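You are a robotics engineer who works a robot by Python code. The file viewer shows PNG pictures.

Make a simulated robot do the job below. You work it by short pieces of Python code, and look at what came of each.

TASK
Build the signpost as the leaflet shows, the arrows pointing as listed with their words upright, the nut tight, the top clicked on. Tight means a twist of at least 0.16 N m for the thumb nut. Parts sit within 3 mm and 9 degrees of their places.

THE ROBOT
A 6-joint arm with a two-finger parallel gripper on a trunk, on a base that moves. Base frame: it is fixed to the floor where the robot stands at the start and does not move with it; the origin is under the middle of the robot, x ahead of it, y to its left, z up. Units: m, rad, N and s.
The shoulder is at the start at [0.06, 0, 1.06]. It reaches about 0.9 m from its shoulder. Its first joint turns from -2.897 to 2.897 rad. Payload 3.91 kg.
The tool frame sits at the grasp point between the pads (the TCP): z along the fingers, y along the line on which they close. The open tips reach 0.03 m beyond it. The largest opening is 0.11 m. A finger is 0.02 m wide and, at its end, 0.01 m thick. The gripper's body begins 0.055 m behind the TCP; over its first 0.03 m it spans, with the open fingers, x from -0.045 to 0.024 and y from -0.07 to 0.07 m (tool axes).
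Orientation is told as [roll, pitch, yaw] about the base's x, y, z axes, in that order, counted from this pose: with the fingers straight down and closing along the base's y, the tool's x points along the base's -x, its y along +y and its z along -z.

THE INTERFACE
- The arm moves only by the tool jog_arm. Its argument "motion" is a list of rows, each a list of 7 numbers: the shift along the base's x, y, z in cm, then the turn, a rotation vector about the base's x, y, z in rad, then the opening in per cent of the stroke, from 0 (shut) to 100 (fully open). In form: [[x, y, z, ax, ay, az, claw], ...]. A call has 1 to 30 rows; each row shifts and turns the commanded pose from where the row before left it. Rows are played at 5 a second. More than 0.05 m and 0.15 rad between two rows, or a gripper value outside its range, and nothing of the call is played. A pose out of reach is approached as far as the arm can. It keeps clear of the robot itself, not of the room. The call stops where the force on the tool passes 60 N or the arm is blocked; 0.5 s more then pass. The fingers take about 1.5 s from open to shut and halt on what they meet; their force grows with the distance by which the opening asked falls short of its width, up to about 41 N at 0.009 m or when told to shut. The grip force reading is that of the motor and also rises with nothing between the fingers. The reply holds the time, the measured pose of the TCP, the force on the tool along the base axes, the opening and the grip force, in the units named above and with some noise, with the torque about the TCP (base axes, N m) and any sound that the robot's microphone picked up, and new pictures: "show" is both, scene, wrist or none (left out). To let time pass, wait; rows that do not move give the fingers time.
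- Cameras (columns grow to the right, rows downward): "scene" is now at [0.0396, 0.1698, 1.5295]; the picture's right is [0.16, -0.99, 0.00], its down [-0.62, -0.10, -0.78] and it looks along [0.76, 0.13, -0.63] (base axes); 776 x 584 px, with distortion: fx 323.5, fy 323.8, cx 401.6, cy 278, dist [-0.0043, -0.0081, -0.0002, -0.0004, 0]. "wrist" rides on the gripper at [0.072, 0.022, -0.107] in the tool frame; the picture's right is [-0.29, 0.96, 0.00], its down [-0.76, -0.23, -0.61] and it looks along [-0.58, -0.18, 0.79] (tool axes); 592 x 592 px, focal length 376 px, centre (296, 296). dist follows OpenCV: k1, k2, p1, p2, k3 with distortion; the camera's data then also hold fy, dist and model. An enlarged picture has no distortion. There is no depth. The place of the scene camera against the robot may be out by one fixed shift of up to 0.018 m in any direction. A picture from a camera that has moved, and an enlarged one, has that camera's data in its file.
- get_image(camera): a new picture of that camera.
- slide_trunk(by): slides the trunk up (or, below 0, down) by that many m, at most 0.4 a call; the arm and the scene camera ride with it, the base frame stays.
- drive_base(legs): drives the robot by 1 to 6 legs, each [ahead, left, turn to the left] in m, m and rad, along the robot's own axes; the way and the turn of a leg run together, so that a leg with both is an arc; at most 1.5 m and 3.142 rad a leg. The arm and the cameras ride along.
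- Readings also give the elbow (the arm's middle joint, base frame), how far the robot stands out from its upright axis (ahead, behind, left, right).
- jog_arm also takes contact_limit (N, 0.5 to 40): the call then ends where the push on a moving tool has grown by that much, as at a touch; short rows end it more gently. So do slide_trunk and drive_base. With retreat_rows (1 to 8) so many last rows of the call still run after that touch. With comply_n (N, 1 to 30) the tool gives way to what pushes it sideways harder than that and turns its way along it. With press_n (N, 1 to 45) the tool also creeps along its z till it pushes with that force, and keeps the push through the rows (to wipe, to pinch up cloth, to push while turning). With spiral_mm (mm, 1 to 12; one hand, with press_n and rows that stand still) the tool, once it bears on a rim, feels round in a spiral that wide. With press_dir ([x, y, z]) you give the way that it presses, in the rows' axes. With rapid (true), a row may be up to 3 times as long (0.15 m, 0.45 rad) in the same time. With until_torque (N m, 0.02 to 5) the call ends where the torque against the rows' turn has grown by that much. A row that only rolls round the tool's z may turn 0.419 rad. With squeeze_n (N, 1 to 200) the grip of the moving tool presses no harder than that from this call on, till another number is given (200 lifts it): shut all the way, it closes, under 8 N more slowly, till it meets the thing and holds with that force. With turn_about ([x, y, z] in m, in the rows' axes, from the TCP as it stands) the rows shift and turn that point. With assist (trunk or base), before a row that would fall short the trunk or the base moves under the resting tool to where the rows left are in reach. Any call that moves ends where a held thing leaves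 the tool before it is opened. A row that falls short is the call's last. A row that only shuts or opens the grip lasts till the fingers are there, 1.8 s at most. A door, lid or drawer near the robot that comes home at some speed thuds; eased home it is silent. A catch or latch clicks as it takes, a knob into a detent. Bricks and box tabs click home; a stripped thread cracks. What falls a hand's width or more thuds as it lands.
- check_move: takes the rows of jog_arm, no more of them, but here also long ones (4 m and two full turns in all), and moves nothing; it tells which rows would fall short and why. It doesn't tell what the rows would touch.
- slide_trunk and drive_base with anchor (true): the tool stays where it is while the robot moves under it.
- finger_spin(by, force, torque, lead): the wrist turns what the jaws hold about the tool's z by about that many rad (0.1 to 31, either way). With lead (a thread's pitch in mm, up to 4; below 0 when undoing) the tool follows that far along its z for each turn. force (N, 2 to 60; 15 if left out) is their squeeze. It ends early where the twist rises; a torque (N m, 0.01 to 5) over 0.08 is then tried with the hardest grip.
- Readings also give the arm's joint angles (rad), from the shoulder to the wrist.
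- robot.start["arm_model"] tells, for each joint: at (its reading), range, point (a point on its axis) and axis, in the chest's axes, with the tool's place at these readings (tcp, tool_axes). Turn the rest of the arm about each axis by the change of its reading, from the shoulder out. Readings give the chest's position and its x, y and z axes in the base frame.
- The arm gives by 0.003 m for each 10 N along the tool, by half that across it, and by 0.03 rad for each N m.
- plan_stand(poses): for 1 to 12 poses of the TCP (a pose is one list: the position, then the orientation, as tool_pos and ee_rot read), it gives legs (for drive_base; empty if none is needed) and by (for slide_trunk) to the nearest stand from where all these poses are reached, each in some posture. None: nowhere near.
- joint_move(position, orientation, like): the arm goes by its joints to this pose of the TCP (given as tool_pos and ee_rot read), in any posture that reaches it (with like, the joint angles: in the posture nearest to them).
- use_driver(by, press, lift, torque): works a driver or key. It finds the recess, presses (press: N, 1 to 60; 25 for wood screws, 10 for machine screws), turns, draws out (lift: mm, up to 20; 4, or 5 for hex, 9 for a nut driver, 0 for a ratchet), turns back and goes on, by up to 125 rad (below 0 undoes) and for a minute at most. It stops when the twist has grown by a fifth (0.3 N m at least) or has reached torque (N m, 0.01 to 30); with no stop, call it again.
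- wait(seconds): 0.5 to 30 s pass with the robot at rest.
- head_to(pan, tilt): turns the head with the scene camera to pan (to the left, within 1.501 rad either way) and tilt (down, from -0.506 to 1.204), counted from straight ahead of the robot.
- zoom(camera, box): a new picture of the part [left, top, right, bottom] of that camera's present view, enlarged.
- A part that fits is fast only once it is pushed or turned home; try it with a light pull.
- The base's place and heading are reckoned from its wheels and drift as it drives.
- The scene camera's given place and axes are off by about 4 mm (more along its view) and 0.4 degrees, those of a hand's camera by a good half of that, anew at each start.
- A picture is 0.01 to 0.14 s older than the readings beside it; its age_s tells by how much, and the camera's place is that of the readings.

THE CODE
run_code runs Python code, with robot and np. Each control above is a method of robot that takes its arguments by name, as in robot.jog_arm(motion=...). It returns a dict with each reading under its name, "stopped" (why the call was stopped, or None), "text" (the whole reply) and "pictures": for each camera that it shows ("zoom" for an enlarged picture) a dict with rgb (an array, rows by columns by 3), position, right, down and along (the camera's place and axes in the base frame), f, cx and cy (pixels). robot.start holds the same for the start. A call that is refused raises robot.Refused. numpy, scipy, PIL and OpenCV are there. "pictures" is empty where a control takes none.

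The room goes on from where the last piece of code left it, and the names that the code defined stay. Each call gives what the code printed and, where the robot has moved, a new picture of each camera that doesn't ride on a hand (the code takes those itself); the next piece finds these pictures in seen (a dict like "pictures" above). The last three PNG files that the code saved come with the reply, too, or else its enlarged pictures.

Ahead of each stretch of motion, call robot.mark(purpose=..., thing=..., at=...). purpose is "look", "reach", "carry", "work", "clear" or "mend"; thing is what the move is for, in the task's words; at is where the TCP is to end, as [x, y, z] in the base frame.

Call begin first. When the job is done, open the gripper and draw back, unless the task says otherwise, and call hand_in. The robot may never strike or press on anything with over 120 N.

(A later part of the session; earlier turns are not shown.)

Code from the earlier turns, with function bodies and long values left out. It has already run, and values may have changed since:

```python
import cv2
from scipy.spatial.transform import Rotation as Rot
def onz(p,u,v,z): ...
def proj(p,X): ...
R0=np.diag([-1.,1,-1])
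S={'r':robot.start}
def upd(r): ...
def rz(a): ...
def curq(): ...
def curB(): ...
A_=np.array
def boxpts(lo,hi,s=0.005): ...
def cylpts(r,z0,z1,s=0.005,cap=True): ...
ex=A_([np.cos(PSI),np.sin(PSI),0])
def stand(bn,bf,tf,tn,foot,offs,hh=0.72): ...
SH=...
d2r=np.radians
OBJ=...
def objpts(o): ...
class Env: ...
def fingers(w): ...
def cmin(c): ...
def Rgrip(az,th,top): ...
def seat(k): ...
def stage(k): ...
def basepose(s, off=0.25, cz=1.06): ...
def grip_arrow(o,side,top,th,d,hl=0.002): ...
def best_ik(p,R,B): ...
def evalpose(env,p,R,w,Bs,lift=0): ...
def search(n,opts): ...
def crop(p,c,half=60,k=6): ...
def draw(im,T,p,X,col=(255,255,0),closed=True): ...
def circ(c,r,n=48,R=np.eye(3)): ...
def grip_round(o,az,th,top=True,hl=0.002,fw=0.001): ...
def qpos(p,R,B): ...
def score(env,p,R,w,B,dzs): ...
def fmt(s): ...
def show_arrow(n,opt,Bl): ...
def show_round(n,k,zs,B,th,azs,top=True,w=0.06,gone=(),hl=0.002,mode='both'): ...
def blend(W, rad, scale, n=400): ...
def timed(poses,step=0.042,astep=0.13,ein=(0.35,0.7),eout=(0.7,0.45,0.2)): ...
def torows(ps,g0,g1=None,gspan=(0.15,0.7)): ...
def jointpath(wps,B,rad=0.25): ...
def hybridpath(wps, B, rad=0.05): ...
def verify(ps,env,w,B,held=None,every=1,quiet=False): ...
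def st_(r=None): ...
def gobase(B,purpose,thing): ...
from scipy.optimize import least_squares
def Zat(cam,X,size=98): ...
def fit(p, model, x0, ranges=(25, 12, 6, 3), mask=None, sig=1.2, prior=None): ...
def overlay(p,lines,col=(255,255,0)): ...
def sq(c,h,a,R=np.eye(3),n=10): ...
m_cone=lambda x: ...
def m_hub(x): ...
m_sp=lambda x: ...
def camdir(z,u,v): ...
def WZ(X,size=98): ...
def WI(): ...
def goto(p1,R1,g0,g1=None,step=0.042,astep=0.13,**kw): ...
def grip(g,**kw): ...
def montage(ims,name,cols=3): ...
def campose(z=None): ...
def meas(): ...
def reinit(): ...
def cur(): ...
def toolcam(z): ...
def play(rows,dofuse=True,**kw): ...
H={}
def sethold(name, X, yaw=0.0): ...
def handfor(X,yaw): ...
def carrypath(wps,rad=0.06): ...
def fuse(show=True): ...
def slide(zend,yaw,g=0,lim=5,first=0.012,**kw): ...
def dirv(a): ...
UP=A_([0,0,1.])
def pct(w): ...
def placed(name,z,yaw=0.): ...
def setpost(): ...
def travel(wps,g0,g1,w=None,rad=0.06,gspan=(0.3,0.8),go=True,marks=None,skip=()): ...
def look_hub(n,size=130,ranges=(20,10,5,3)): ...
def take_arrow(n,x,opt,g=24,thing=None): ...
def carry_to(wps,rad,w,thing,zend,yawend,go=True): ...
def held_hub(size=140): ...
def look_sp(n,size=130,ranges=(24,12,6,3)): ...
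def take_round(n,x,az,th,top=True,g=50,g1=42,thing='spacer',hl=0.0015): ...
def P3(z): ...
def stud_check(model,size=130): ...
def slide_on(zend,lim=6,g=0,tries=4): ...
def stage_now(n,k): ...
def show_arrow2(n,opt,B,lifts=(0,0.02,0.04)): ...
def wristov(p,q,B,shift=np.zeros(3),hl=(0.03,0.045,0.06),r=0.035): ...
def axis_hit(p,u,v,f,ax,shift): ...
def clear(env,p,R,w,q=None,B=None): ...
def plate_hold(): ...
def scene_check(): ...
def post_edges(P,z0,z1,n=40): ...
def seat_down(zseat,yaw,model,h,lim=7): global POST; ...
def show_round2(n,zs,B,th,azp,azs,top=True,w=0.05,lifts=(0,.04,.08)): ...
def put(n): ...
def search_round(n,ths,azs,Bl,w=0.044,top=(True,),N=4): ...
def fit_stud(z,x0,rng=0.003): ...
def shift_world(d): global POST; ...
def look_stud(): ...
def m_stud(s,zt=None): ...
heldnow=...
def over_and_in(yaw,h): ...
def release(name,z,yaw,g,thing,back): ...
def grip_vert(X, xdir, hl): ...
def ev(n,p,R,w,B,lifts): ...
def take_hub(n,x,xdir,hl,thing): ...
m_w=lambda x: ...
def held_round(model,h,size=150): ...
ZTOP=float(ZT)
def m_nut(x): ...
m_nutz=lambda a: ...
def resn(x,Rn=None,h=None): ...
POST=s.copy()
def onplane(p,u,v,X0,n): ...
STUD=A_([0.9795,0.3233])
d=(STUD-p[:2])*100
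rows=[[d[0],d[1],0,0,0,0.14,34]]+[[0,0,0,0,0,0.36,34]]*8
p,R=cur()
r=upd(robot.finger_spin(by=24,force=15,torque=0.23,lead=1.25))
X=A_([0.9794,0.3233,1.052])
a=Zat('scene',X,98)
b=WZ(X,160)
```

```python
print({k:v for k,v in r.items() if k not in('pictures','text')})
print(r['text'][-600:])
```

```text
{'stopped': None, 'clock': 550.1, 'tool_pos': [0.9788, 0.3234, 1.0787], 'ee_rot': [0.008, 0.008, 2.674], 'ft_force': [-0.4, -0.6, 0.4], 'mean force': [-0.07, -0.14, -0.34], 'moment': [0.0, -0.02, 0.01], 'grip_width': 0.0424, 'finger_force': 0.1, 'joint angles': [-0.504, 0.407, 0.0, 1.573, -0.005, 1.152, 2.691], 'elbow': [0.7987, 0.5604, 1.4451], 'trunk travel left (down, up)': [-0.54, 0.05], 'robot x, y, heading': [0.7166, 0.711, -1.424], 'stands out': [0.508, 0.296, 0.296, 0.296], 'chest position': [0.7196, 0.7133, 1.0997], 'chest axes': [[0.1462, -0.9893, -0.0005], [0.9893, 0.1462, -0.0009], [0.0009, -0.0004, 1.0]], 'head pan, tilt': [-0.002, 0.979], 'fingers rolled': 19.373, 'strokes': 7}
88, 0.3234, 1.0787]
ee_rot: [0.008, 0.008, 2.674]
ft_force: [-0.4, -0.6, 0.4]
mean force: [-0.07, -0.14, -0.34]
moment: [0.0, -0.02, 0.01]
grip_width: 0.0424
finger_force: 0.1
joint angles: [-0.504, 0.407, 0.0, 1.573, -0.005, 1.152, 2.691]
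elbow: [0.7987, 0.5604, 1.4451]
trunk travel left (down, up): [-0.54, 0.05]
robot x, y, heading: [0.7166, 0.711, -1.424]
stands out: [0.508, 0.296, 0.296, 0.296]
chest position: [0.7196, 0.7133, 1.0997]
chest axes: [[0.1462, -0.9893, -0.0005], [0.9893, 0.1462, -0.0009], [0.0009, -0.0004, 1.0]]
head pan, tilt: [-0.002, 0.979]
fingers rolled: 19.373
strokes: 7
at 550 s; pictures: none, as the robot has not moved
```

```python
p,R=cur();print(p)
robot.mark(purpose='work',thing='thumb nut',at=[STUD[0],STUD[1],p[2]-0.0005])
r=upd(robot.finger_spin(by=6.0,force=15,torque=0.23,lead=1.25))
print(r['stopped']);print(r['text'][:1400]);reinit();print(cur()[0])
X=A_([0.9794,0.3233,1.052])
a=Zat('scene',X,98);b=WZ(X,160)
montage([a['rgb'],b['rgb']],'m.png')
```

```text
[0.9794 0.324  1.0786]
the twist at the wrist rose to the torque asked for
clock: 591.7
tool_pos: [0.9797, 0.323, 1.079]
ee_rot: [-0.006, -0.014, -0.951]
ft_force: [0.0, -0.3, 0.2]
mean force: [0.22, 0.0, -0.34]
moment: [0.02, -0.01, -0.01]
grip_width: 0.0427
finger_force: 0.0
joint angles: [-0.506, 0.403, 0.0, 1.576, -0.007, 1.148, 0.035]
elbow: [0.7987, 0.561, 1.4487]
trunk travel left (down, up): [-0.54, 0.05]
robot x, y, heading: [0.7166, 0.711, -1.424]
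stands out: [0.475, 0.296, 0.296, 0.296]
chest position: [0.7196, 0.7133, 1.0997]
chest axes: [[0.1462, -0.9893, -0.0005], [0.9893, 0.1462, -0.0009], [0.0009, -0.0003, 1.0]]
head pan, tilt: [-0.002, 0.979]
fingers rolled: 3.037
strokes: 5
stopped: the twist at the wrist rose to the torque asked for
[0.9802 0.323  1.0796]
at 592 s; pictures: scene, m.png
```

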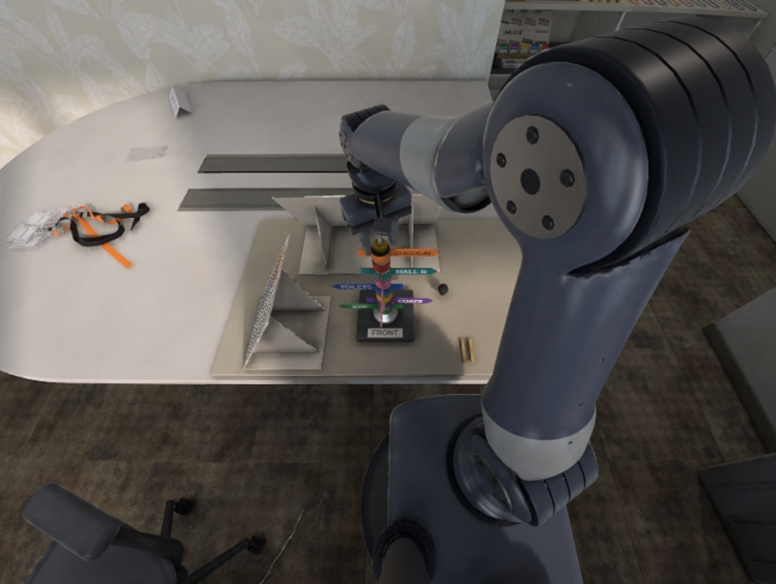

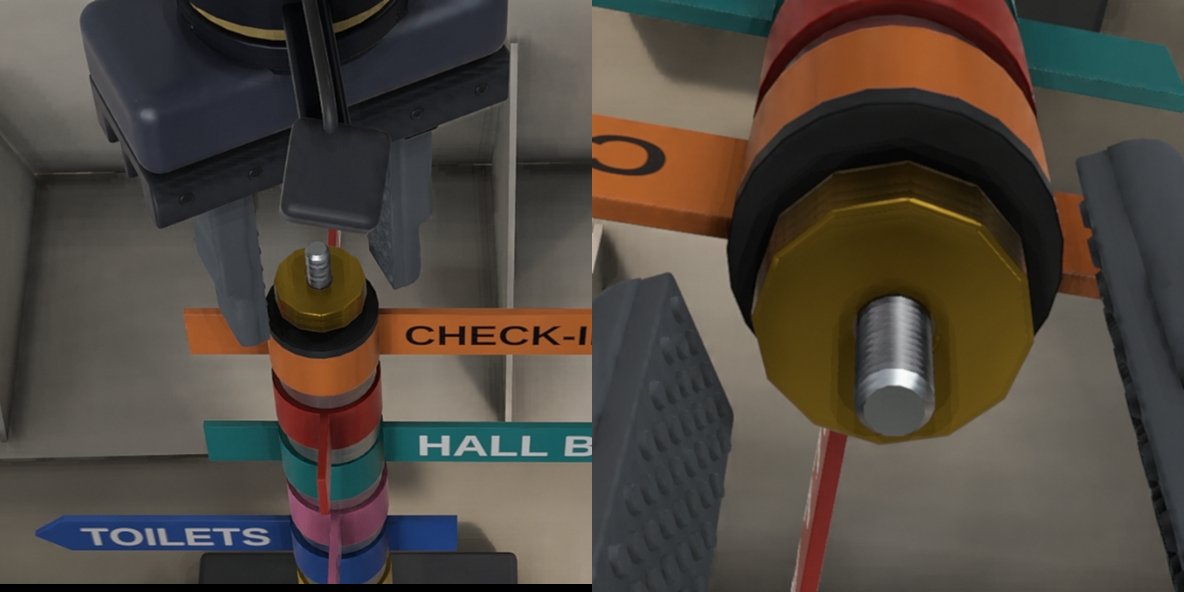

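```python
print({k:v for k,v in OBJ.items() if k in('knob','nut','washer')})
S['scene']=robot.get_image(camera='scene')['pictures']['scene']
a=Zat('scene',A_([0.831,0.2235,0.77]),64)
b=Zat('scene',A_([0.87,0.26,0.80]),200)
montage([a['rgb'],b['rgb']],'m.png')
```

```text
{'washer': ['washer', np.float64(0.9801900837601357), np.float64(0.3238388559862942), 1.0420527911782076, 0], 'nut': ['nut', 0.7635, 0.2525, 0.751, 0], 'knob': ['knob', 0.831, 0.2235, 0.751, 0]}
at 592 s; pictures: m.png
```

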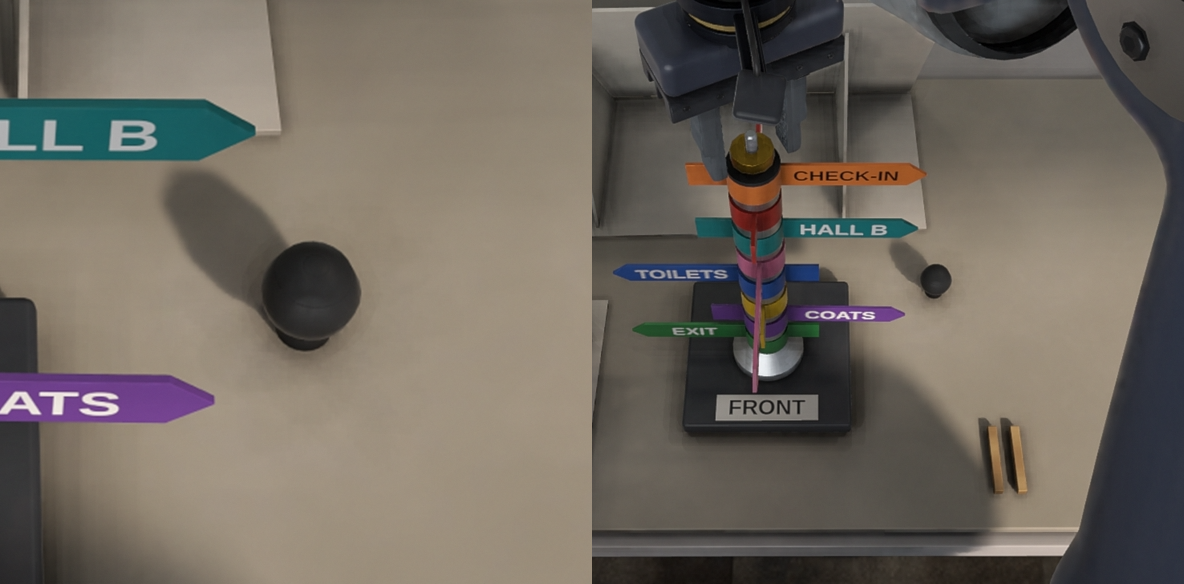

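```python
def m_ball(c,C,r=0.015,n=64):
    d=A_(C)-A_(c['position']);L=np.linalg.norm(d);d/=L
    e1=np.cross(d,UP);e1/=np.linalg.norm(e1);e2=np.cross(d,e1);a=np.linspace(0,2*np.pi,n,endpoint=False)
    return A_(C)-d*r*r/L+r*np.sqrt(1-(r/L)**2)*(np.cos(a)[:,None]*e1+np.sin(a)[:,None]*e2)
x,q=fit(a,lambda x:[m_ball(a,[x[0],x[1],0.772],x[2])],[0.828,0.222,0.015],ranges=(25,12,6,3))
print('scene ball',x,q)
ov=overlay(a,[m_ball(a,[x[0],x[1],0.772],x[2]),circ([x[0],x[1],0.751],0.0085)])
s,q,ov2=look_stud()
montage([ov,ov2],'m.png')
OBJ['nut'][1:]=[STUD[0],STUD[1],1.046,0];H.clear()
B=curB();o=OBJ['knob']
for xd in (188,160,140,215):
  for th in (0,10,15,20,25):
    R=Rgrip(d2r(xd-180),d2r(th),False);C=A_([o[1],o[2],0.772]);p=C-0.02*R[:,2]
    print(xd,th,R[:,0].round(2),ev('knob',p,R,0.05,B,(0.05,0.1)))
```

```text
scene ball [0.8288 0.2227 0.0157] 0.515625
stud [0.9794 0.3241] 1.629789387707767 moved [1.  0.8]
188 0 [-0.99 -0.14  0.  ] m1.04 q5 0.61 c0.022 body:teal [0, 35, -85] f0.046 purple
188 10 [-0.98 -0.14 -0.17] m1.04 q5 0.62 c0.035 body:teal [17, 35, -104] f0.053 purple
188 15 [-0.96 -0.13 -0.26] m1.03 q5 0.65 c0.041 body:teal [25, 37, -113] f0.056 purple
188 20 [-0.93 -0.13 -0.34] m0.89 q5 0.69 c0.048 body:teal [32, 40, -121] f0.059 purple
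188 25 [-0.9  -0.13 -0.42] m0.77 q5 0.74 c0.054 body:teal [38, 43, -128] f0.060 -
160 0 [-0.94  0.34  0.  ] m1.04 q5 0.61 c0.025 body:teal [0, 35, -57] f0.045 purple
160 10 [-0.93  0.34 -0.17] m0.97 q5 0.49 c0.024 body:teal [19, 28, -77] f0.045 purple
160 15 [-0.91  0.33 -0.26] m0.94 q5 0.47 c0.024 body:teal [31, 27, -91] f0.045 purple
160 20 [-0.88  0.32 -0.34] m0.91 q5 0.47 c0.025 body:teal [44, 27, -105] f0.046 purple
160 25 [-0.85  0.31 -0.42] m0.89 q5 0.49 c0.028 body:teal [56, 28, -119] f0.047 purple
140 0 [-0.77  0.64  0.  ] m1.04 q5 0.61 c0.020 body:teal [0, 35, -37] f0.044 purple
140 10 [-0.75  0.63 -0.17] m0.93 q5 0.41 c0.020 body:teal [16, 24, -54] f0.040 purple
140 15 [-0.74  0.62 -0.26] m0.88 q5 0.34 c0.020 body:teal [31, 19, -70] f0.040 purple
140 20 [-0.72  0.6  -0.34] m0.84 q5 0.30 c0.020 body:teal [53, 17, -93] f0.040 purple
140 25 [-0.69  0.58 -0.42] m0.79 q5 0.32 c0.020 body:teal [76, 18, -118] f0.040 purple
215 0 [-0.82 -0.57  0.  ] m1.04 q5 0.61 c0.032 body:teal [0, 35, -112] f0.060 -
215 10 [-0.81 -0.56 -0.17] m0.79 q5 0.73 c0.045 body:leaflet [14, 42, -127] f0.060 -
215 15 [-0.79 -0.55 -0.26] m0.70 q5 0.80 c0.045 body:leaflet [18, 46, -132] f0.060 -
215 20 [-0.77 -0.54 -0.34] m0.62 q5 0.88 c0.046 body:leaflet [23, 51, -137] f0.060 -
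215 25 [-0.74 -0.52 -0.42] m0.56 q5 0.96 c0.046 body:leaflet [26, 55, -140] f0.060 -
at 592 s; pictures: m.png
```

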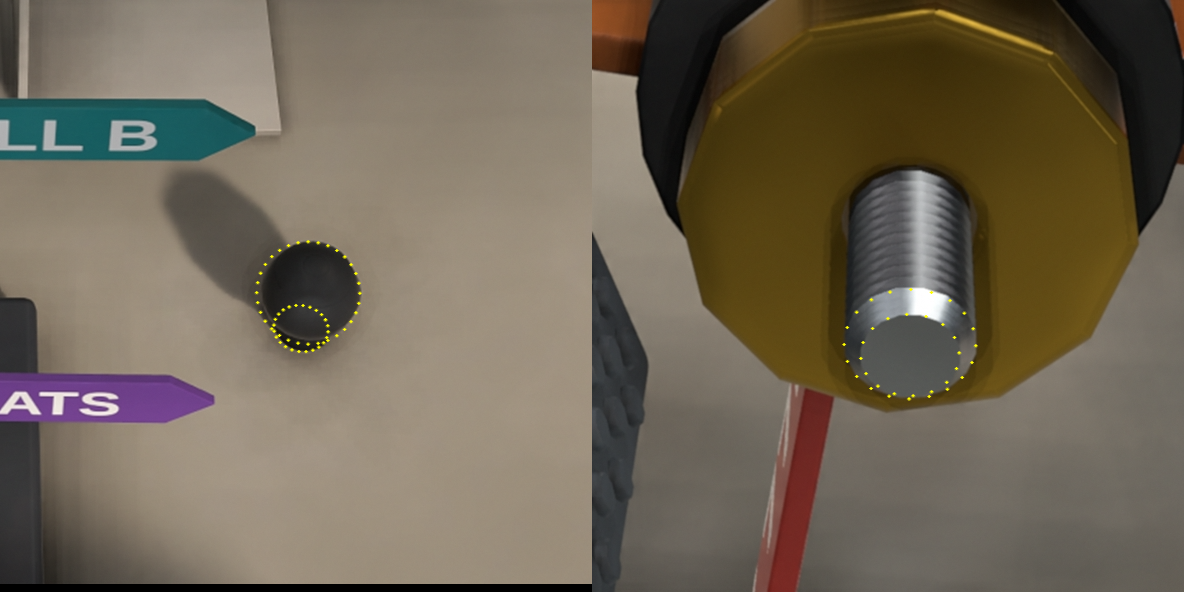

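```python
POST[:]=[0.9795,0.3236];setpost()
RK=Rgrip(d2r(8.3),d2r(15),False);CK=A_([0.8325,0.2240,0.772]);DK=0.019
pk=CK-DK*RK[:,2]
B=curB()
for z in (1.08,1.12):
    pp=A_([*POST,z])-DK*RK[:,2];print(z,np.degrees(qpos(pp,RK,B)).round())
p,R=cur()
hov=pk+A_([0,0,0.045])
wps=[(p+[0,0,0.05],R),(A_([*(pk-0.025*ex)[:2],1.125]),RK),(A_([*(pk-0.02*ex)[:2],0.92]),RK),(hov,RK)]
r=travel(wps,39,45,rad=0.05,skip=('nut','washer'),go=False)
```

```text
1.08 [-21.  19.  93.  16.  63. -75.]
1.12 [-21.  17.  89.  15.  69. -73.]
margin 0.68 q5min 0.64 dq 0.20 {'body': (0.049, 'leaflet', 0.7), 'cam': (0.06, '-', 0.0), 'fing': (0.007, 'orange', 0.0), 'arm': (0.06, '-', 0.0)}
19 every row is in reach
NOT PLAYED
at 592 s; pictures: scene
```

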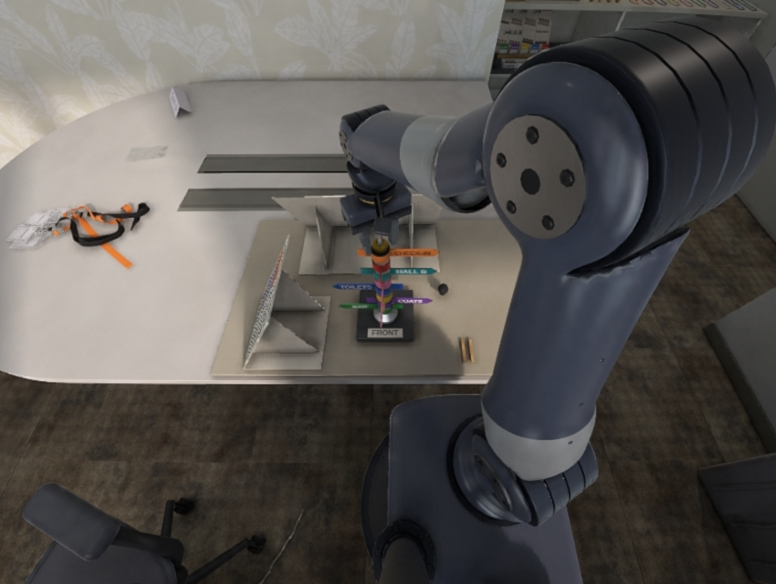

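```python
wps=[(p+[0,0,0.065],R),(A_([*(pk-0.025*ex)[:2],1.135]),RK),(A_([*(pk-0.02*ex)[:2],0.92]),RK),(hov,RK)]
ps=timed(hybridpath([cur()]+wps,B,0.05));env=Env(OBJ)
for i,(p_,R_) in enumerate(ps[:7]): print(i,p_.round(3),clear(env,p_,R_,0.0427)['fing'])
```

```text
0 [0.98  0.323 1.08 ] (0.003917498631707833, 'washer')
1 [0.98  0.323 1.094] (0.008192618324175532, 'nut')
2 [0.979 0.322 1.123] (0.024420678405777264, 'post')
3 [0.959 0.311 1.142] (0.03736110603334197, 'post')
4 [0.939 0.299 1.142] (0.04042008711687585, 'post')
5 [0.919 0.287 1.141] (0.050815816602024555, 'post')
6 [0.899 0.275 1.14 ] (0.06, '-')
at 592 s; pictures: none, as the robot has not moved
```

```python
r=travel(wps,39,45,w=0.0427,rad=0.05,marks=dict(purpose='reach',thing='top (ball knob)',at=pk.tolist()))
zk=WZ(CK,110)
x,q=fit(zk,lambda x:[m_ball(zk,[x[0],x[1],0.772],x[2])],[CK[0],CK[1],0.015],ranges=(30,15,6,3))
print('wrist ball',x,q)
ov=overlay(zk,[m_ball(zk,[x[0],x[1],0.772],x[2]),circ([x[0],x[1],0.751],0.0085)])
g=np.clip((zk['rgb']/255.)**0.5*255,0,255).astype(np.uint8)
montage([ov,g,WI()['rgb']],'m.png')
```

```text
margin 0.65 q5min 0.64 dq 0.20 {'body': (0.049, 'leaflet', 0.75), 'cam': (0.06, '-', 0.0), 'fing': (0.004, 'washer', 0.0), 'arm': (0.06, '-', 0.0)}
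19 every row is in reach
  reading-tracked mm [ 0.6 -0.1  0.1] mrad [ 1.8 -4.4  6.7]
t 596.0 p [0.8273, 0.2231, 0.8351] e [0.001, -0.267, 0.151] F [0.2, -0.5, -0.3] M [-0.01, -0.02, 0.02] w 0.0501 0.0 stop None
wrist ball [0.8324 0.2251 0.0153] 0.609375
at 596 s; pictures: scene, m.png
```

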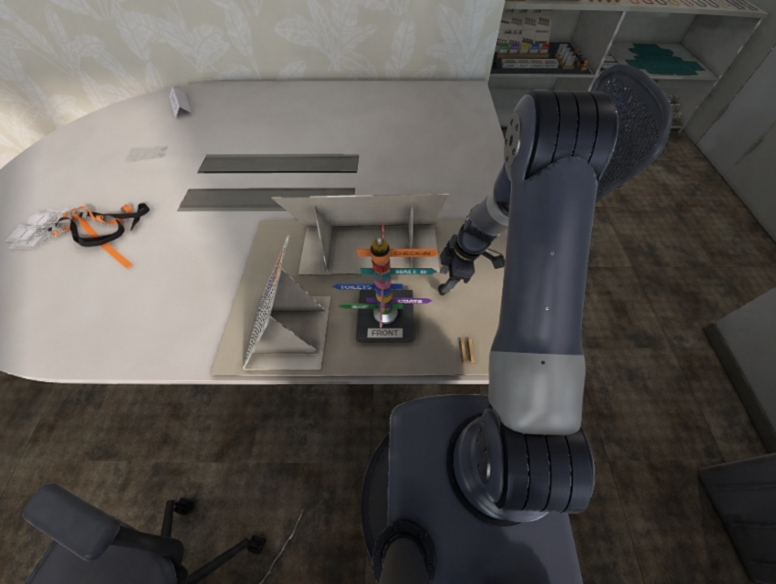

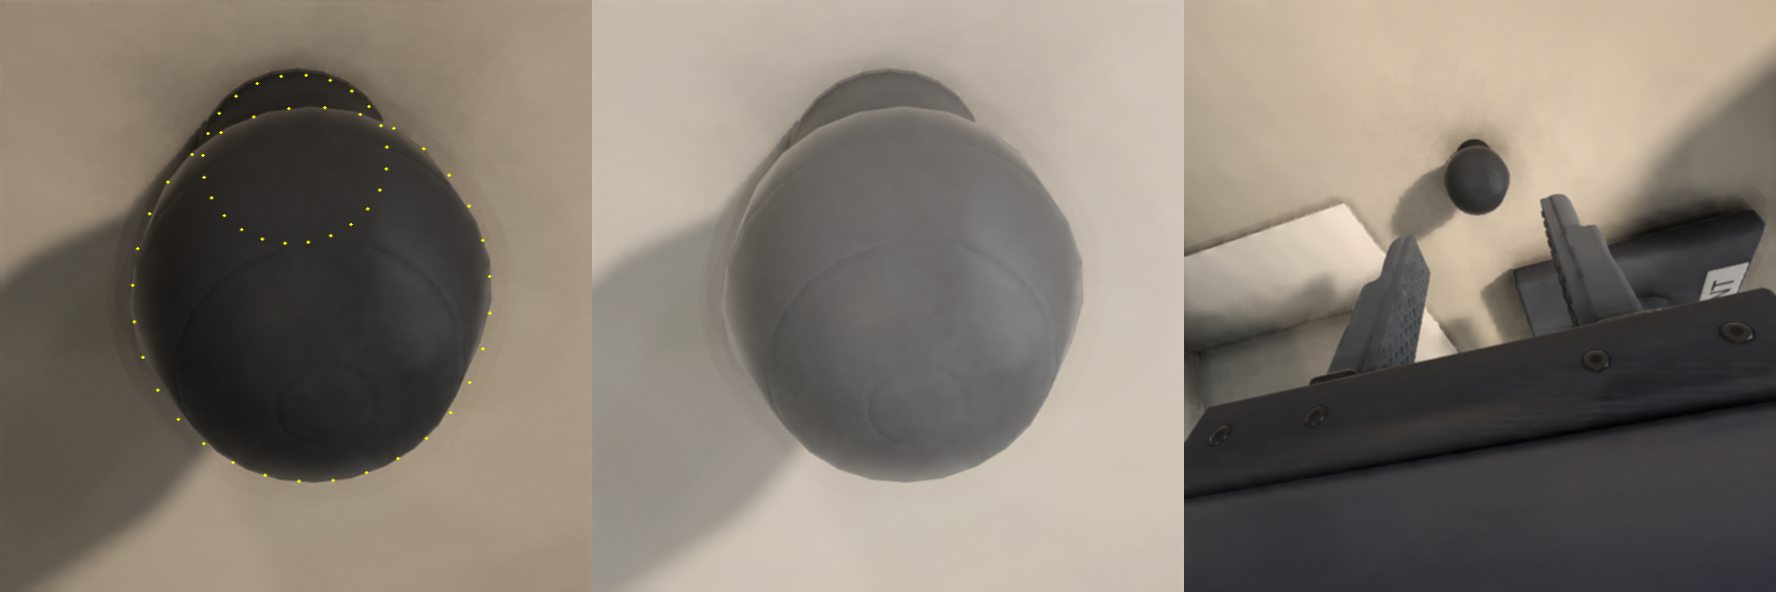

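```python
zs=[WZ(CK,98) for _ in range(4)];zk=dict(zs[0]);av=np.mean([z['rgb'].astype(float) for z in zs],0);zk['rgb']=av.astype(np.uint8)
g=np.clip((av-25)*4.5,0,255).astype(np.uint8)
from PIL import Image
Image.fromarray(cv2.resize(g,None,fx=2,fy=2,interpolation=cv2.INTER_CUBIC)).save('m.png')
print(SH['knob'].min(0),SH['knob'].max(0))
```

```text
[-0.0145 -0.0144  0.    ] [0.0145 0.0144 0.038 ]
at 596 s; pictures: m.png
```

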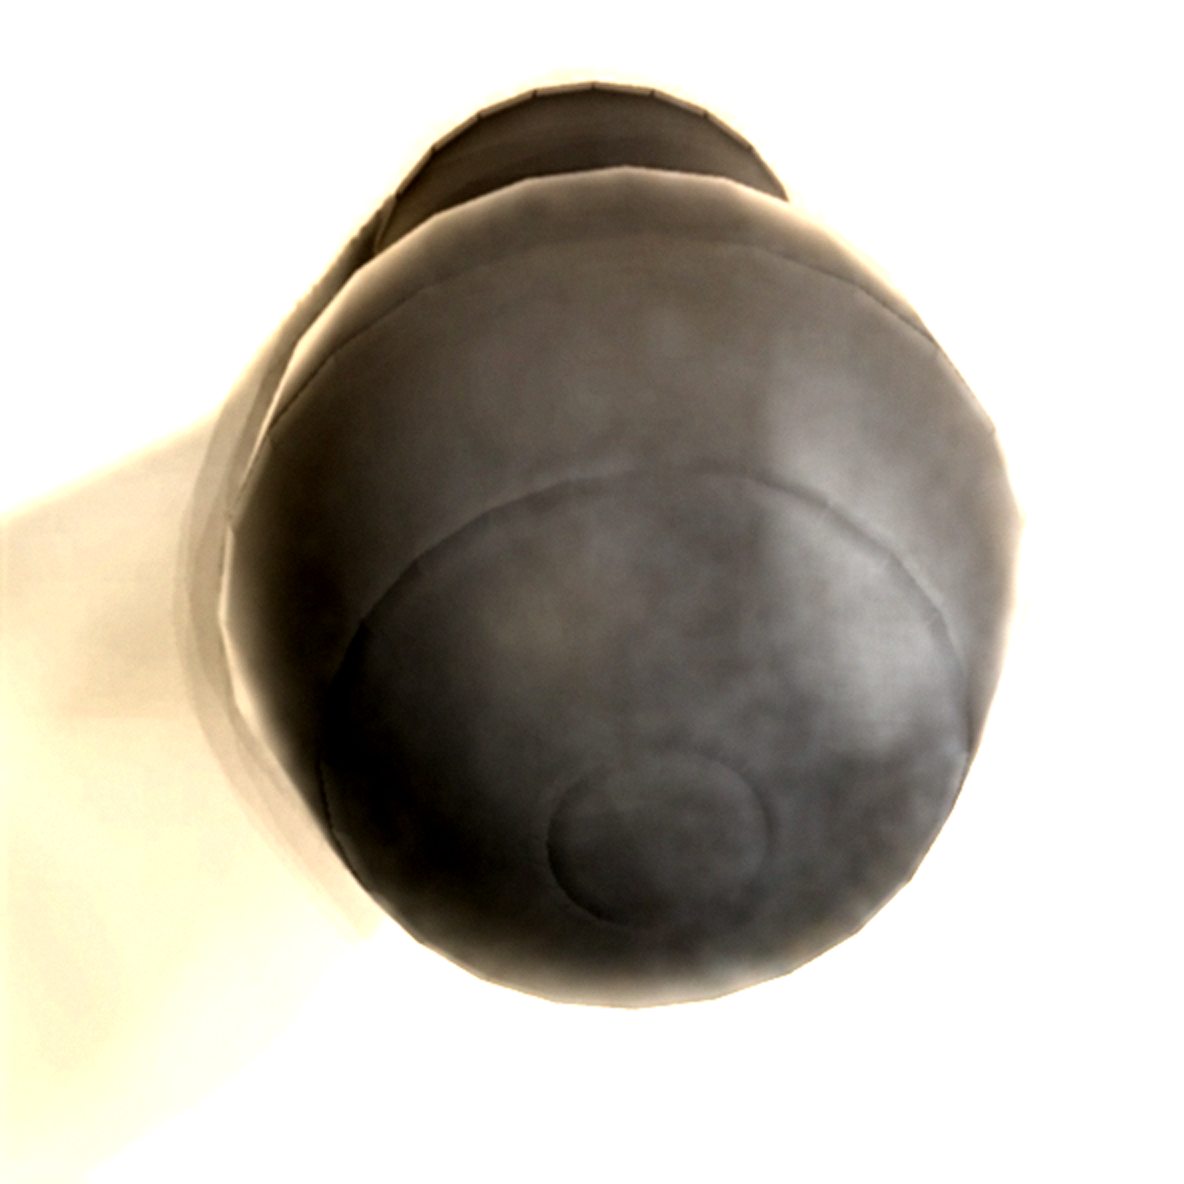

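```python
rings={
's':[(396,196),(433,150),(481,113),(535,91),(594,82),(652,88),(706,111),(752,148),(786,196)],
'A':[(298,342),(357,268),(438,212),(530,177),(626,167),(720,177),(812,219)],
'B':[(231,517),(270,437),(338,350),(425,287),(760,245),(858,290),(937,351),(994,432),(1022,520),(222,620),(240,712),(1015,610)],
'C':[(362,622),(412,560),(482,512),(572,478),(750,477),(830,507),(892,560),(942,622),(968,750),(320,760),(332,825),(370,890),(420,940),(484,978),(556,1000),(634,1008),(714,998),(790,972),(860,930),(911,878)],
'D':[(548,845),(560,885),(600,918),(565,795),(620,757),(680,750),(740,770),(770,825)]}
def ringres(x,z,rings,names):
    out=[]
    for i,n in enumerate(names):
        r_,h=(x[2],0) if i==0 else (x[1+2*i],x[2+2*i])
        for u,v in rings[n]:
            P=onz(z,(u+.5)/2-.5,(v+.5)/2-.5,0.751+h);out.append((np.hypot(P[0]-x[0],P[1]-x[1])-r_)*1000)
    return out
sol=least_squares(ringres,[0.8324,0.2251,0.009,0.013,0.013,0.015,0.021,0.012,0.031,0.004,0.036],args=(zk,rings,'sABCD'),x_scale=1e-3,loss='soft_l1',f_scale=0.2)
print((sol.x*1000).round(2),np.std(sol.fun))
J=sol.jac;print(np.sqrt(np.diag(np.linalg.inv(J.T@J)))*np.std(sol.fun)*1000)
KX=sol.x.copy()
def m_knob(X,R=np.eye(3),k=None):
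    k=KX if k is None else k
    return [circ(A_(X)+R[:,2]*h,r_,48,R) for r_,h in [(k[2],0),(k[3],k[4]),(k[5],k[6]),(k[7],k[8]),(k[9],k[10])]]
ov=overlay(zk,m_knob([KX[0],KX[1],0.751]))
ov2=overlay(a,m_knob([KX[0]-0.0032,KX[1]-0.002,0.751]))
montage([ov,ov2],'m.png')
```

```text
[832.18 225.14   8.76  13.88  14.9   15.24  21.62  11.89  30.83   3.96  35.9 ] 0.09338701264191039
[0.1466 0.0232 0.1164 0.2173 0.4819 0.054  0.2487 0.0282 0.1982 0.0412 0.2031]
at 596 s; pictures: m.png
```

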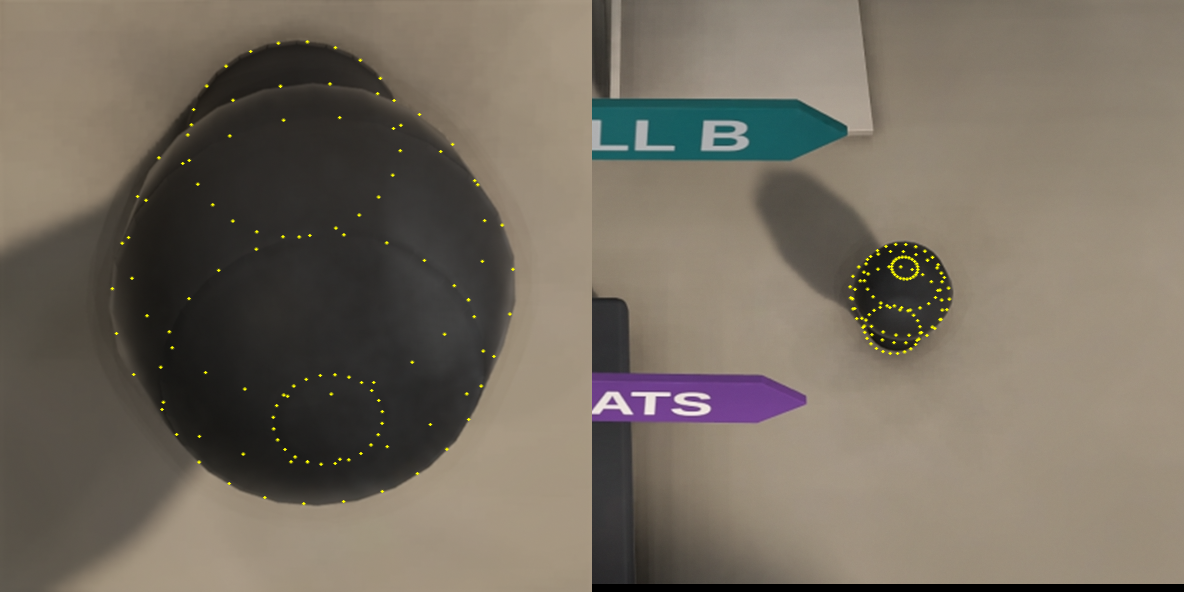

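```python
HB=KX[6];CK=A_([KX[0],KX[1],0.751+HB]);pk=CK-DK*RK[:,2]
robot.mark(purpose='reach',thing='top (ball knob)',at=pk.tolist())
r=goto(pk,RK,45,37,step=0.02);st_()
def avgzoom(X,size,n=3):
    zs=[WZ(X,size) for _ in range(n)];z=dict(zs[0]);z['rgb']=np.mean([q['rgb'].astype(float) for q in zs],0).astype(np.uint8);return z
def sil_knob(z,X,R=np.eye(3)):
    # outline of the knob: those ring points that lie on the hull of their part
    L=m_knob(X,R);q=[proj(z,l) for l in L]
    hull=cv2.convexHull(np.vstack(q[1:]).astype(np.float32));out=[]
    for i,(l,qq) in enumerate(zip(L,q)):
        d=A_([cv2.pointPolygonTest(hull,(float(u),float(v)),True) for u,v in qq])
        out.append(d<-6 if i==0 else np.abs(d)<0.3)
    return out
def arcs(L,mask):
    out=[]
    for l,m in zip(L,mask):
        if m.sum()<3: continue
        k=np.argmin(m);l=np.roll(l,-k,0);m=np.roll(m,-k);idx=np.where(m)[0]
        for g in np.split(idx,np.where(np.diff(idx)>1)[0]+1):
            if len(g)>=3: out.append(l[g])
    return out
zk2=avgzoom(CK,150)
X0=A_([KX[0],KX[1],0.751]);mk=sil_knob(zk2,X0)
x,q=fit(zk2,lambda x:arcs(m_knob([x[0],x[1],0.751]),mk),X0[:2],ranges=(14,7,3))
print(x,q,((x-X0[:2])*1000).round(2))
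p,R=cur();print('in tool',(R.T@(A_([*x,CK[2]])-p)*1000).round(2))
montage([overlay(zk2,arcs(m_knob([*x,0.751]),mk)),WI()['rgb']],'m.png')
```

```text
reading-tracked mm [-1.5  0.2 -0.3] mrad [-4.   4.9 -3.2]
t 597.3 p [0.8247, 0.2245, 0.7913] e [-0.004, -0.257, 0.143] F [0.2, 0.1, 0.1] M [0.01, -0.01, 0.0] w 0.0408 0.1 stop None
[0.8329 0.2253] 0.9078947368421053 [0.73 0.12]
in tool [-1.31 -0.04 19.2 ]
at 597 s; pictures: scene, m.png
```

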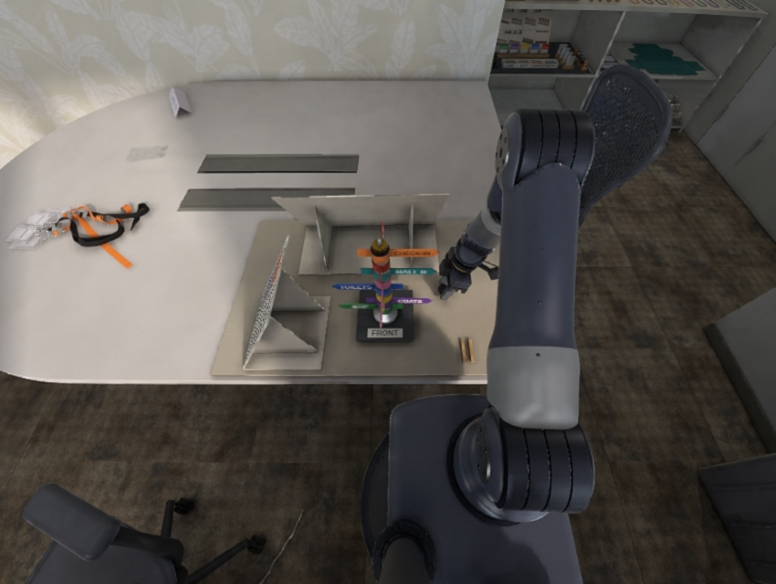

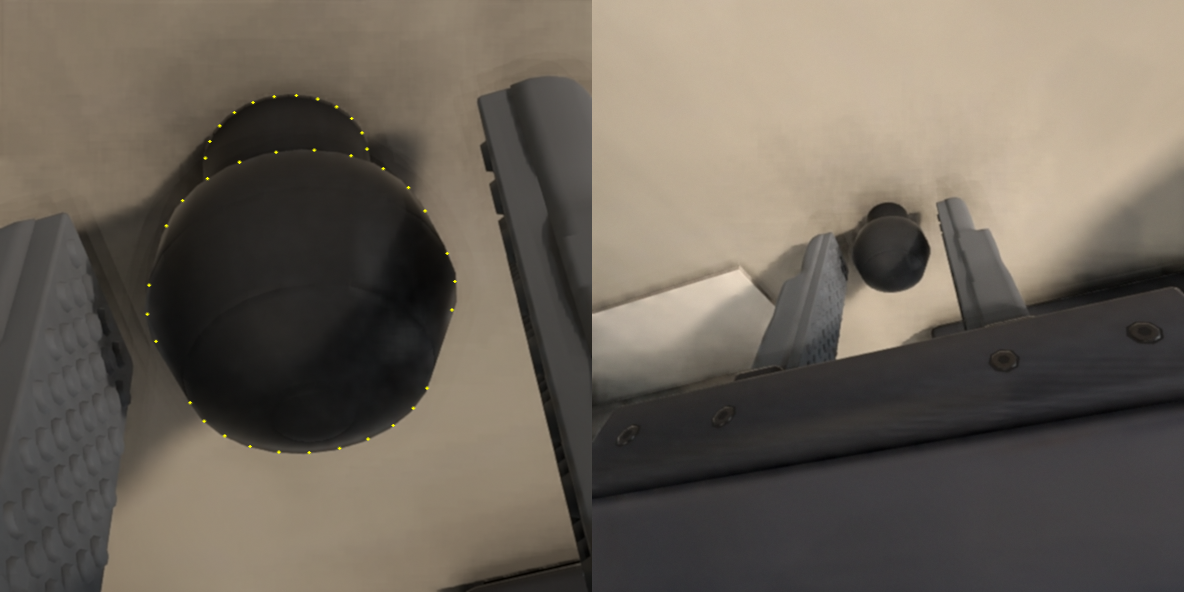

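```python
XK0=A_([*x,0.751])
r=grip(0);st_()
zk3=avgzoom(CK,150)
mk=sil_knob(zk3,XK0)
def kpose(x):
    Rk=Rot.from_rotvec([x[2]*10,x[3]*10,0]).as_matrix();C=A_([x[0],x[1],0.751+HB]);return C-Rk[:,2]*HB,Rk
x,q=fit(zk3,lambda x:arcs(m_knob(*kpose(x)),mk),[*XK0[:2],0,0],ranges=(10,5,3))
print(x,q,((x[:2]-XK0[:2])*1000).round(2),'tilt deg',np.degrees(x[2:]*10))
x2,q=fit(zk3,lambda x:arcs(m_knob([x[0],x[1],0.751]),mk),XK0[:2],ranges=(10,5,3));print(x2,q)
sethold('knob',[*x2,0.751]);print(H['c'])
montage([overlay(zk3,arcs(m_knob([*x2,0.751]),mk)),zk3['rgb']],'m.png')
```

```text
t 598.1 p [0.825, 0.2248, 0.7916] e [-0.004, -0.257, 0.142] F [-0.6, -0.3, 0.2] M [-0.01, 0.03, 0.0] w 0.0288 40.4 stop None
[ 0.8325  0.2252 -0.0005  0.0003] 0.8552631578947368 [-0.44 -0.03] tilt deg [-0.2692  0.1773]
[0.8325 0.2252] 0.881578947368421
[0.0046 0.     0.04  ]
at 598 s; pictures: scene, m.png
```

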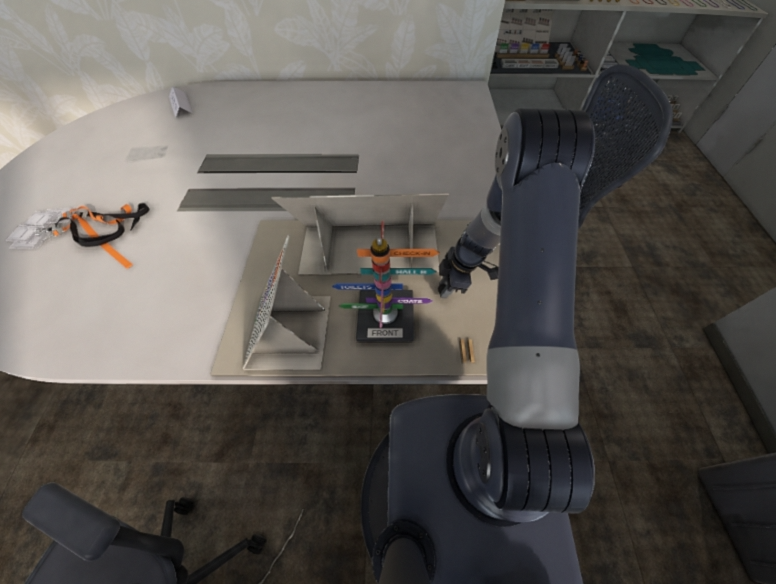

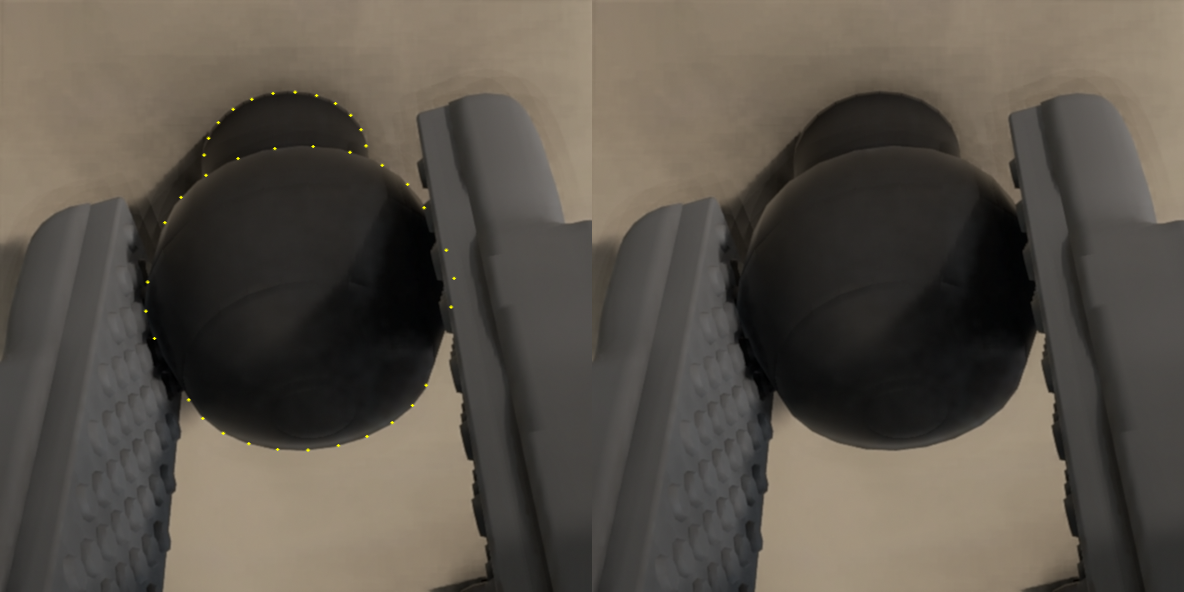

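```python
X,y=heldnow();print(X,y)
wps=[(X+[0,0,0.08]-0.005*ex,y),(A_([*(X-0.012*ex)[:2],1.115]),y),(A_([*POST,1.115]),y),(A_([*POST,ZTOP+0.02]),y)]
r=carry_to(wps,0.06,0.03,'top (ball knob)',ZTOP-0.012,y)
Xh,_=heldnow();print(Xh)
z4=avgzoom(A_([*POST,ZTOP+0.025]),200)
s,q,ovs=look_stud()
mk=sil_knob(z4,Xh)
b=Zat('scene',P3(1.09),98)
montage([overlay(z4,arcs(m_knob(Xh),mk)+m_stud(s)),ovs,b['rgb']],'m.png')
```

```text
[0.8325 0.2252 0.751 ] -2.4745428729441547e-17
margin 0.65 q5min 0.55 dq 0.11 {'body': (0.036, 'purple', 0.0), 'cam': (0.06, '-', 0.0), 'fing': (0.031, 'post', 0.94), 'arm': (0.059, 'orange', 0.0), 'held': (0.02, 'post', 0.94)}
16 every row is in reach
  reading-tracked mm [-0.3  0.3 -0.2] mrad [ 0.1 -3.8 -1.5]
t 601.7 p [0.9724, 0.3221, 1.1349] e [-0.004, -0.26, 0.14] F [0.0, 0.4, -0.4] M [0.0, 0.01, -0.01] w 0.0288 40.7 stop None
[0.9796 0.3237 1.0947]
stud [0.9783 0.3232] 1.5277093194495879 moved [-1.2 -0.4]
at 602 s; pictures: scene, m.png
```

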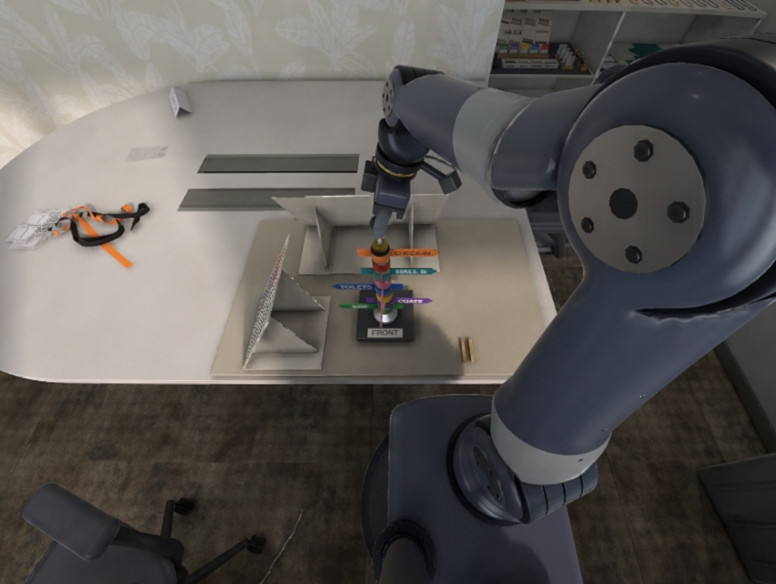

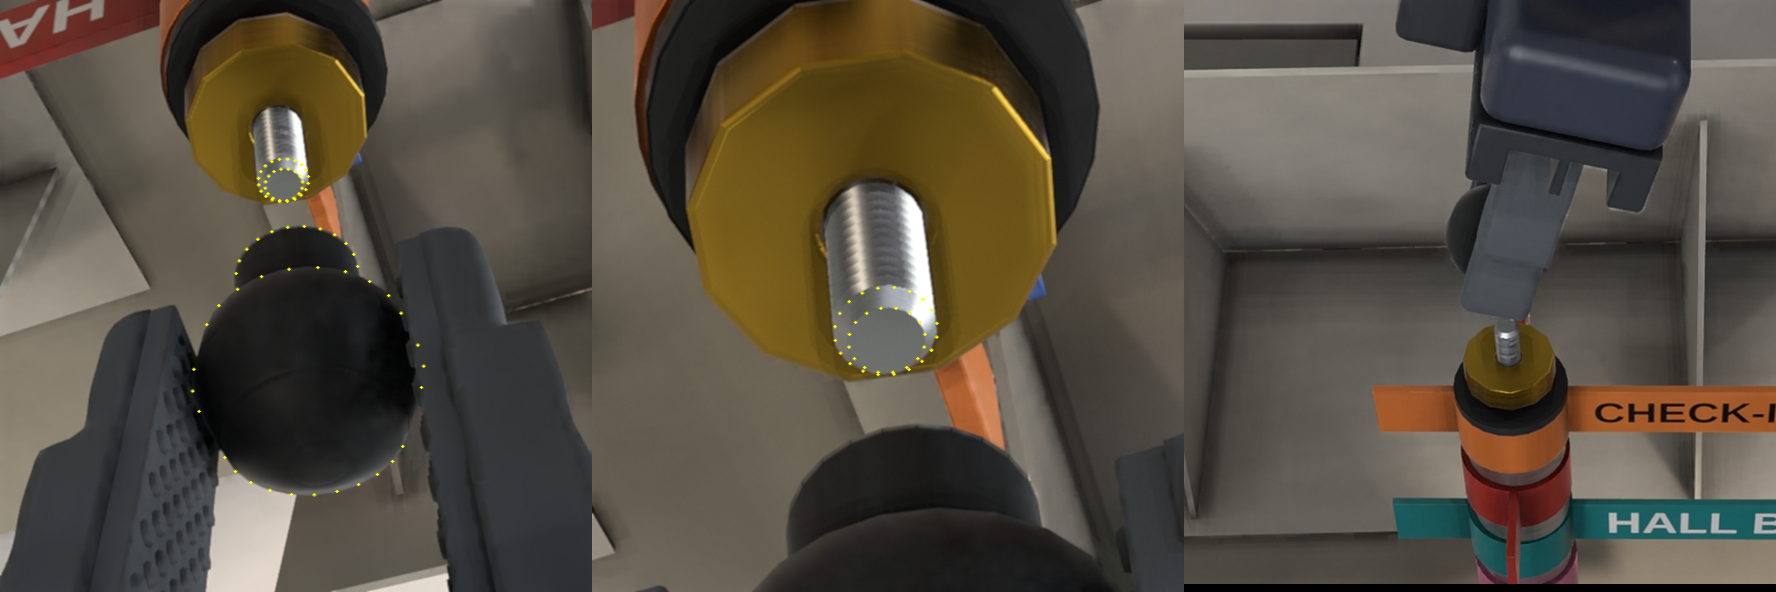

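```python
S['scene']=robot.get_image(camera='scene')['pictures']['scene']
bs=[Zat('scene',P3(1.085),64) for _ in range(4)];b=dict(bs[0]);b['rgb']=np.mean([q['rgb'].astype(float) for q in bs],0).astype(np.uint8)
Image.fromarray(cv2.resize(np.clip((b['rgb']/255.)**0.6*255,0,255).astype(np.uint8),None,fx=2,fy=2,interpolation=cv2.INTER_CUBIC)).save('m.png')
print(b['position'],b['f'])
```

```text
[0.8742 0.7142 1.5419] 2951.0
at 602 s; pictures: m.png
```

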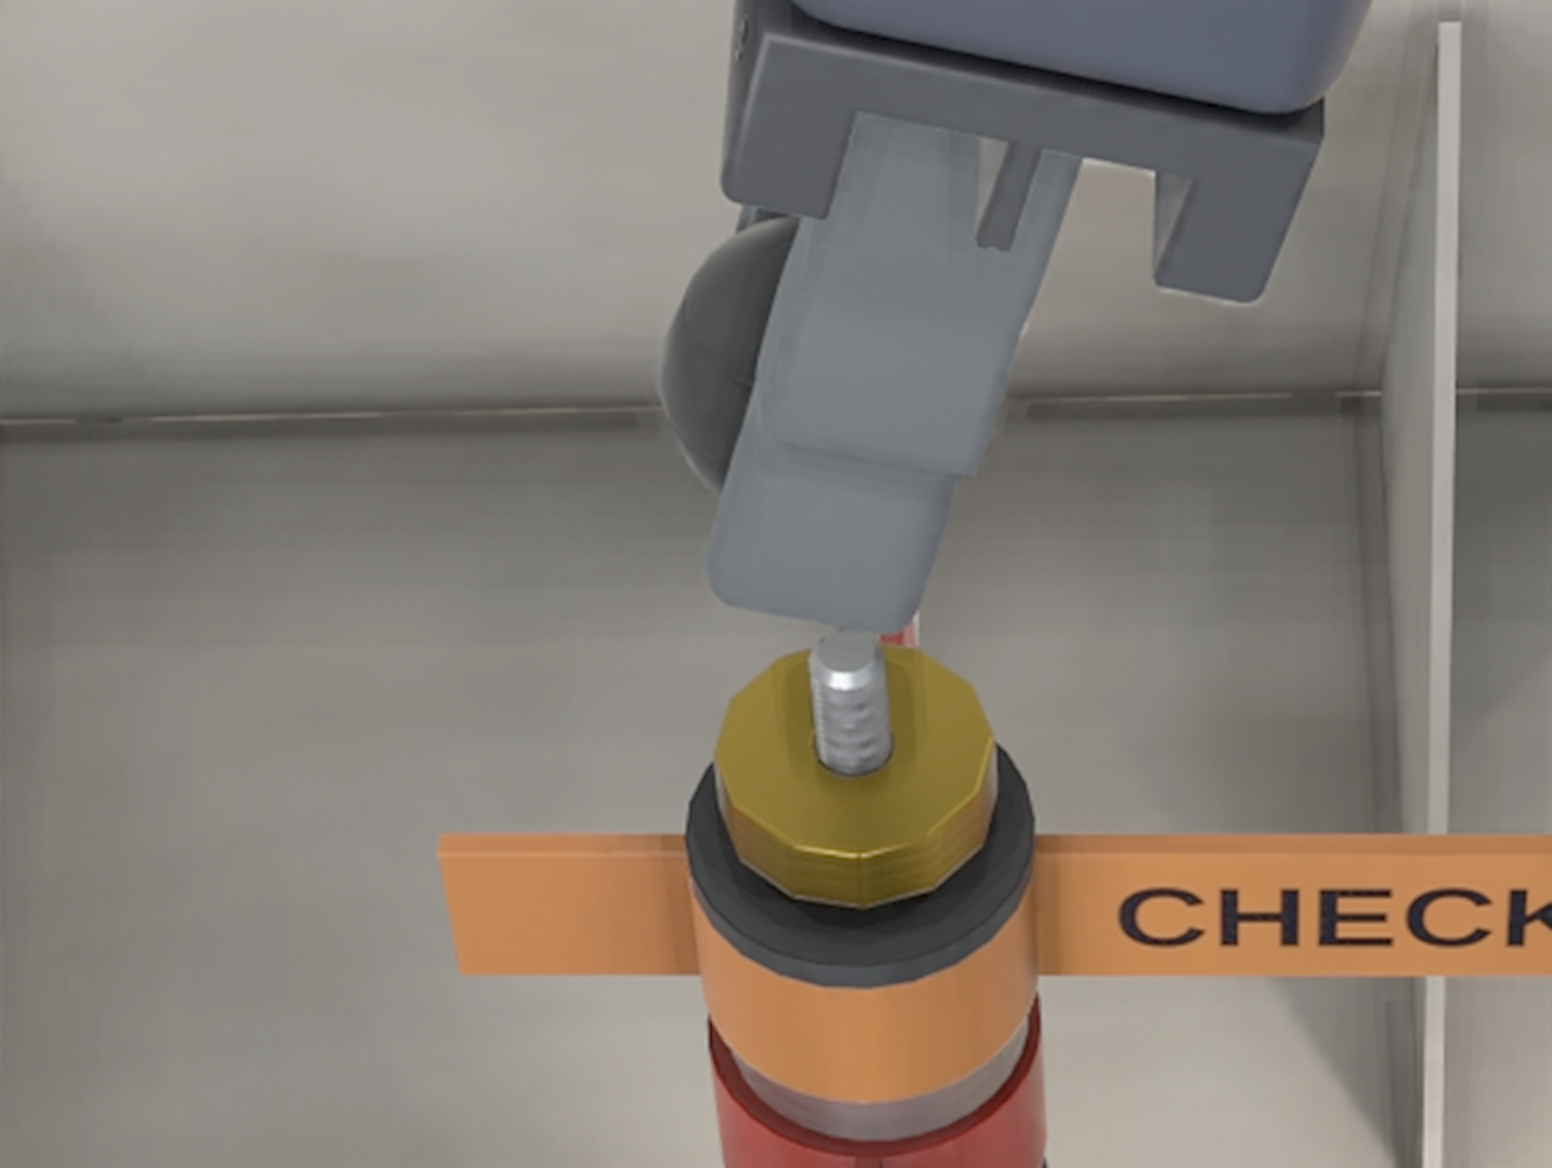

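```python
h2=lambda u,v:((u+.5)/2-.5,(v+.5)/2-.5)
St=onz(b,*h2(846.5,652),ZTOP);print('stud scene',St,'vs POST',((St[:2]-POST)*1000).round(1))
off=np.r_[St[:2]-POST,0]
for dx in (-0.001,0,0.001):
    L=m_knob(Xh+off+dx*ex);q=(proj(b,L[2])+.5)*2-.5;k=q[:,0].argmin();print(dx,q[k].round(1))
ov=overlay(b,m_knob(Xh+off)+m_stud(St[:2]))
Image.fromarray(cv2.resize(ov[50:450,250:600],None,fx=3,fy=3,interpolation=cv2.INTER_CUBIC)).save('m.png')
```

```text
stud scene [0.9738 0.3214 1.0748] vs POST [-5.7 -2.2]
-0.001 [676.6 386.2]
0 [666.4 386.2]
0.001 [656.2 386.2]
at 602 s; pictures: m.png
```

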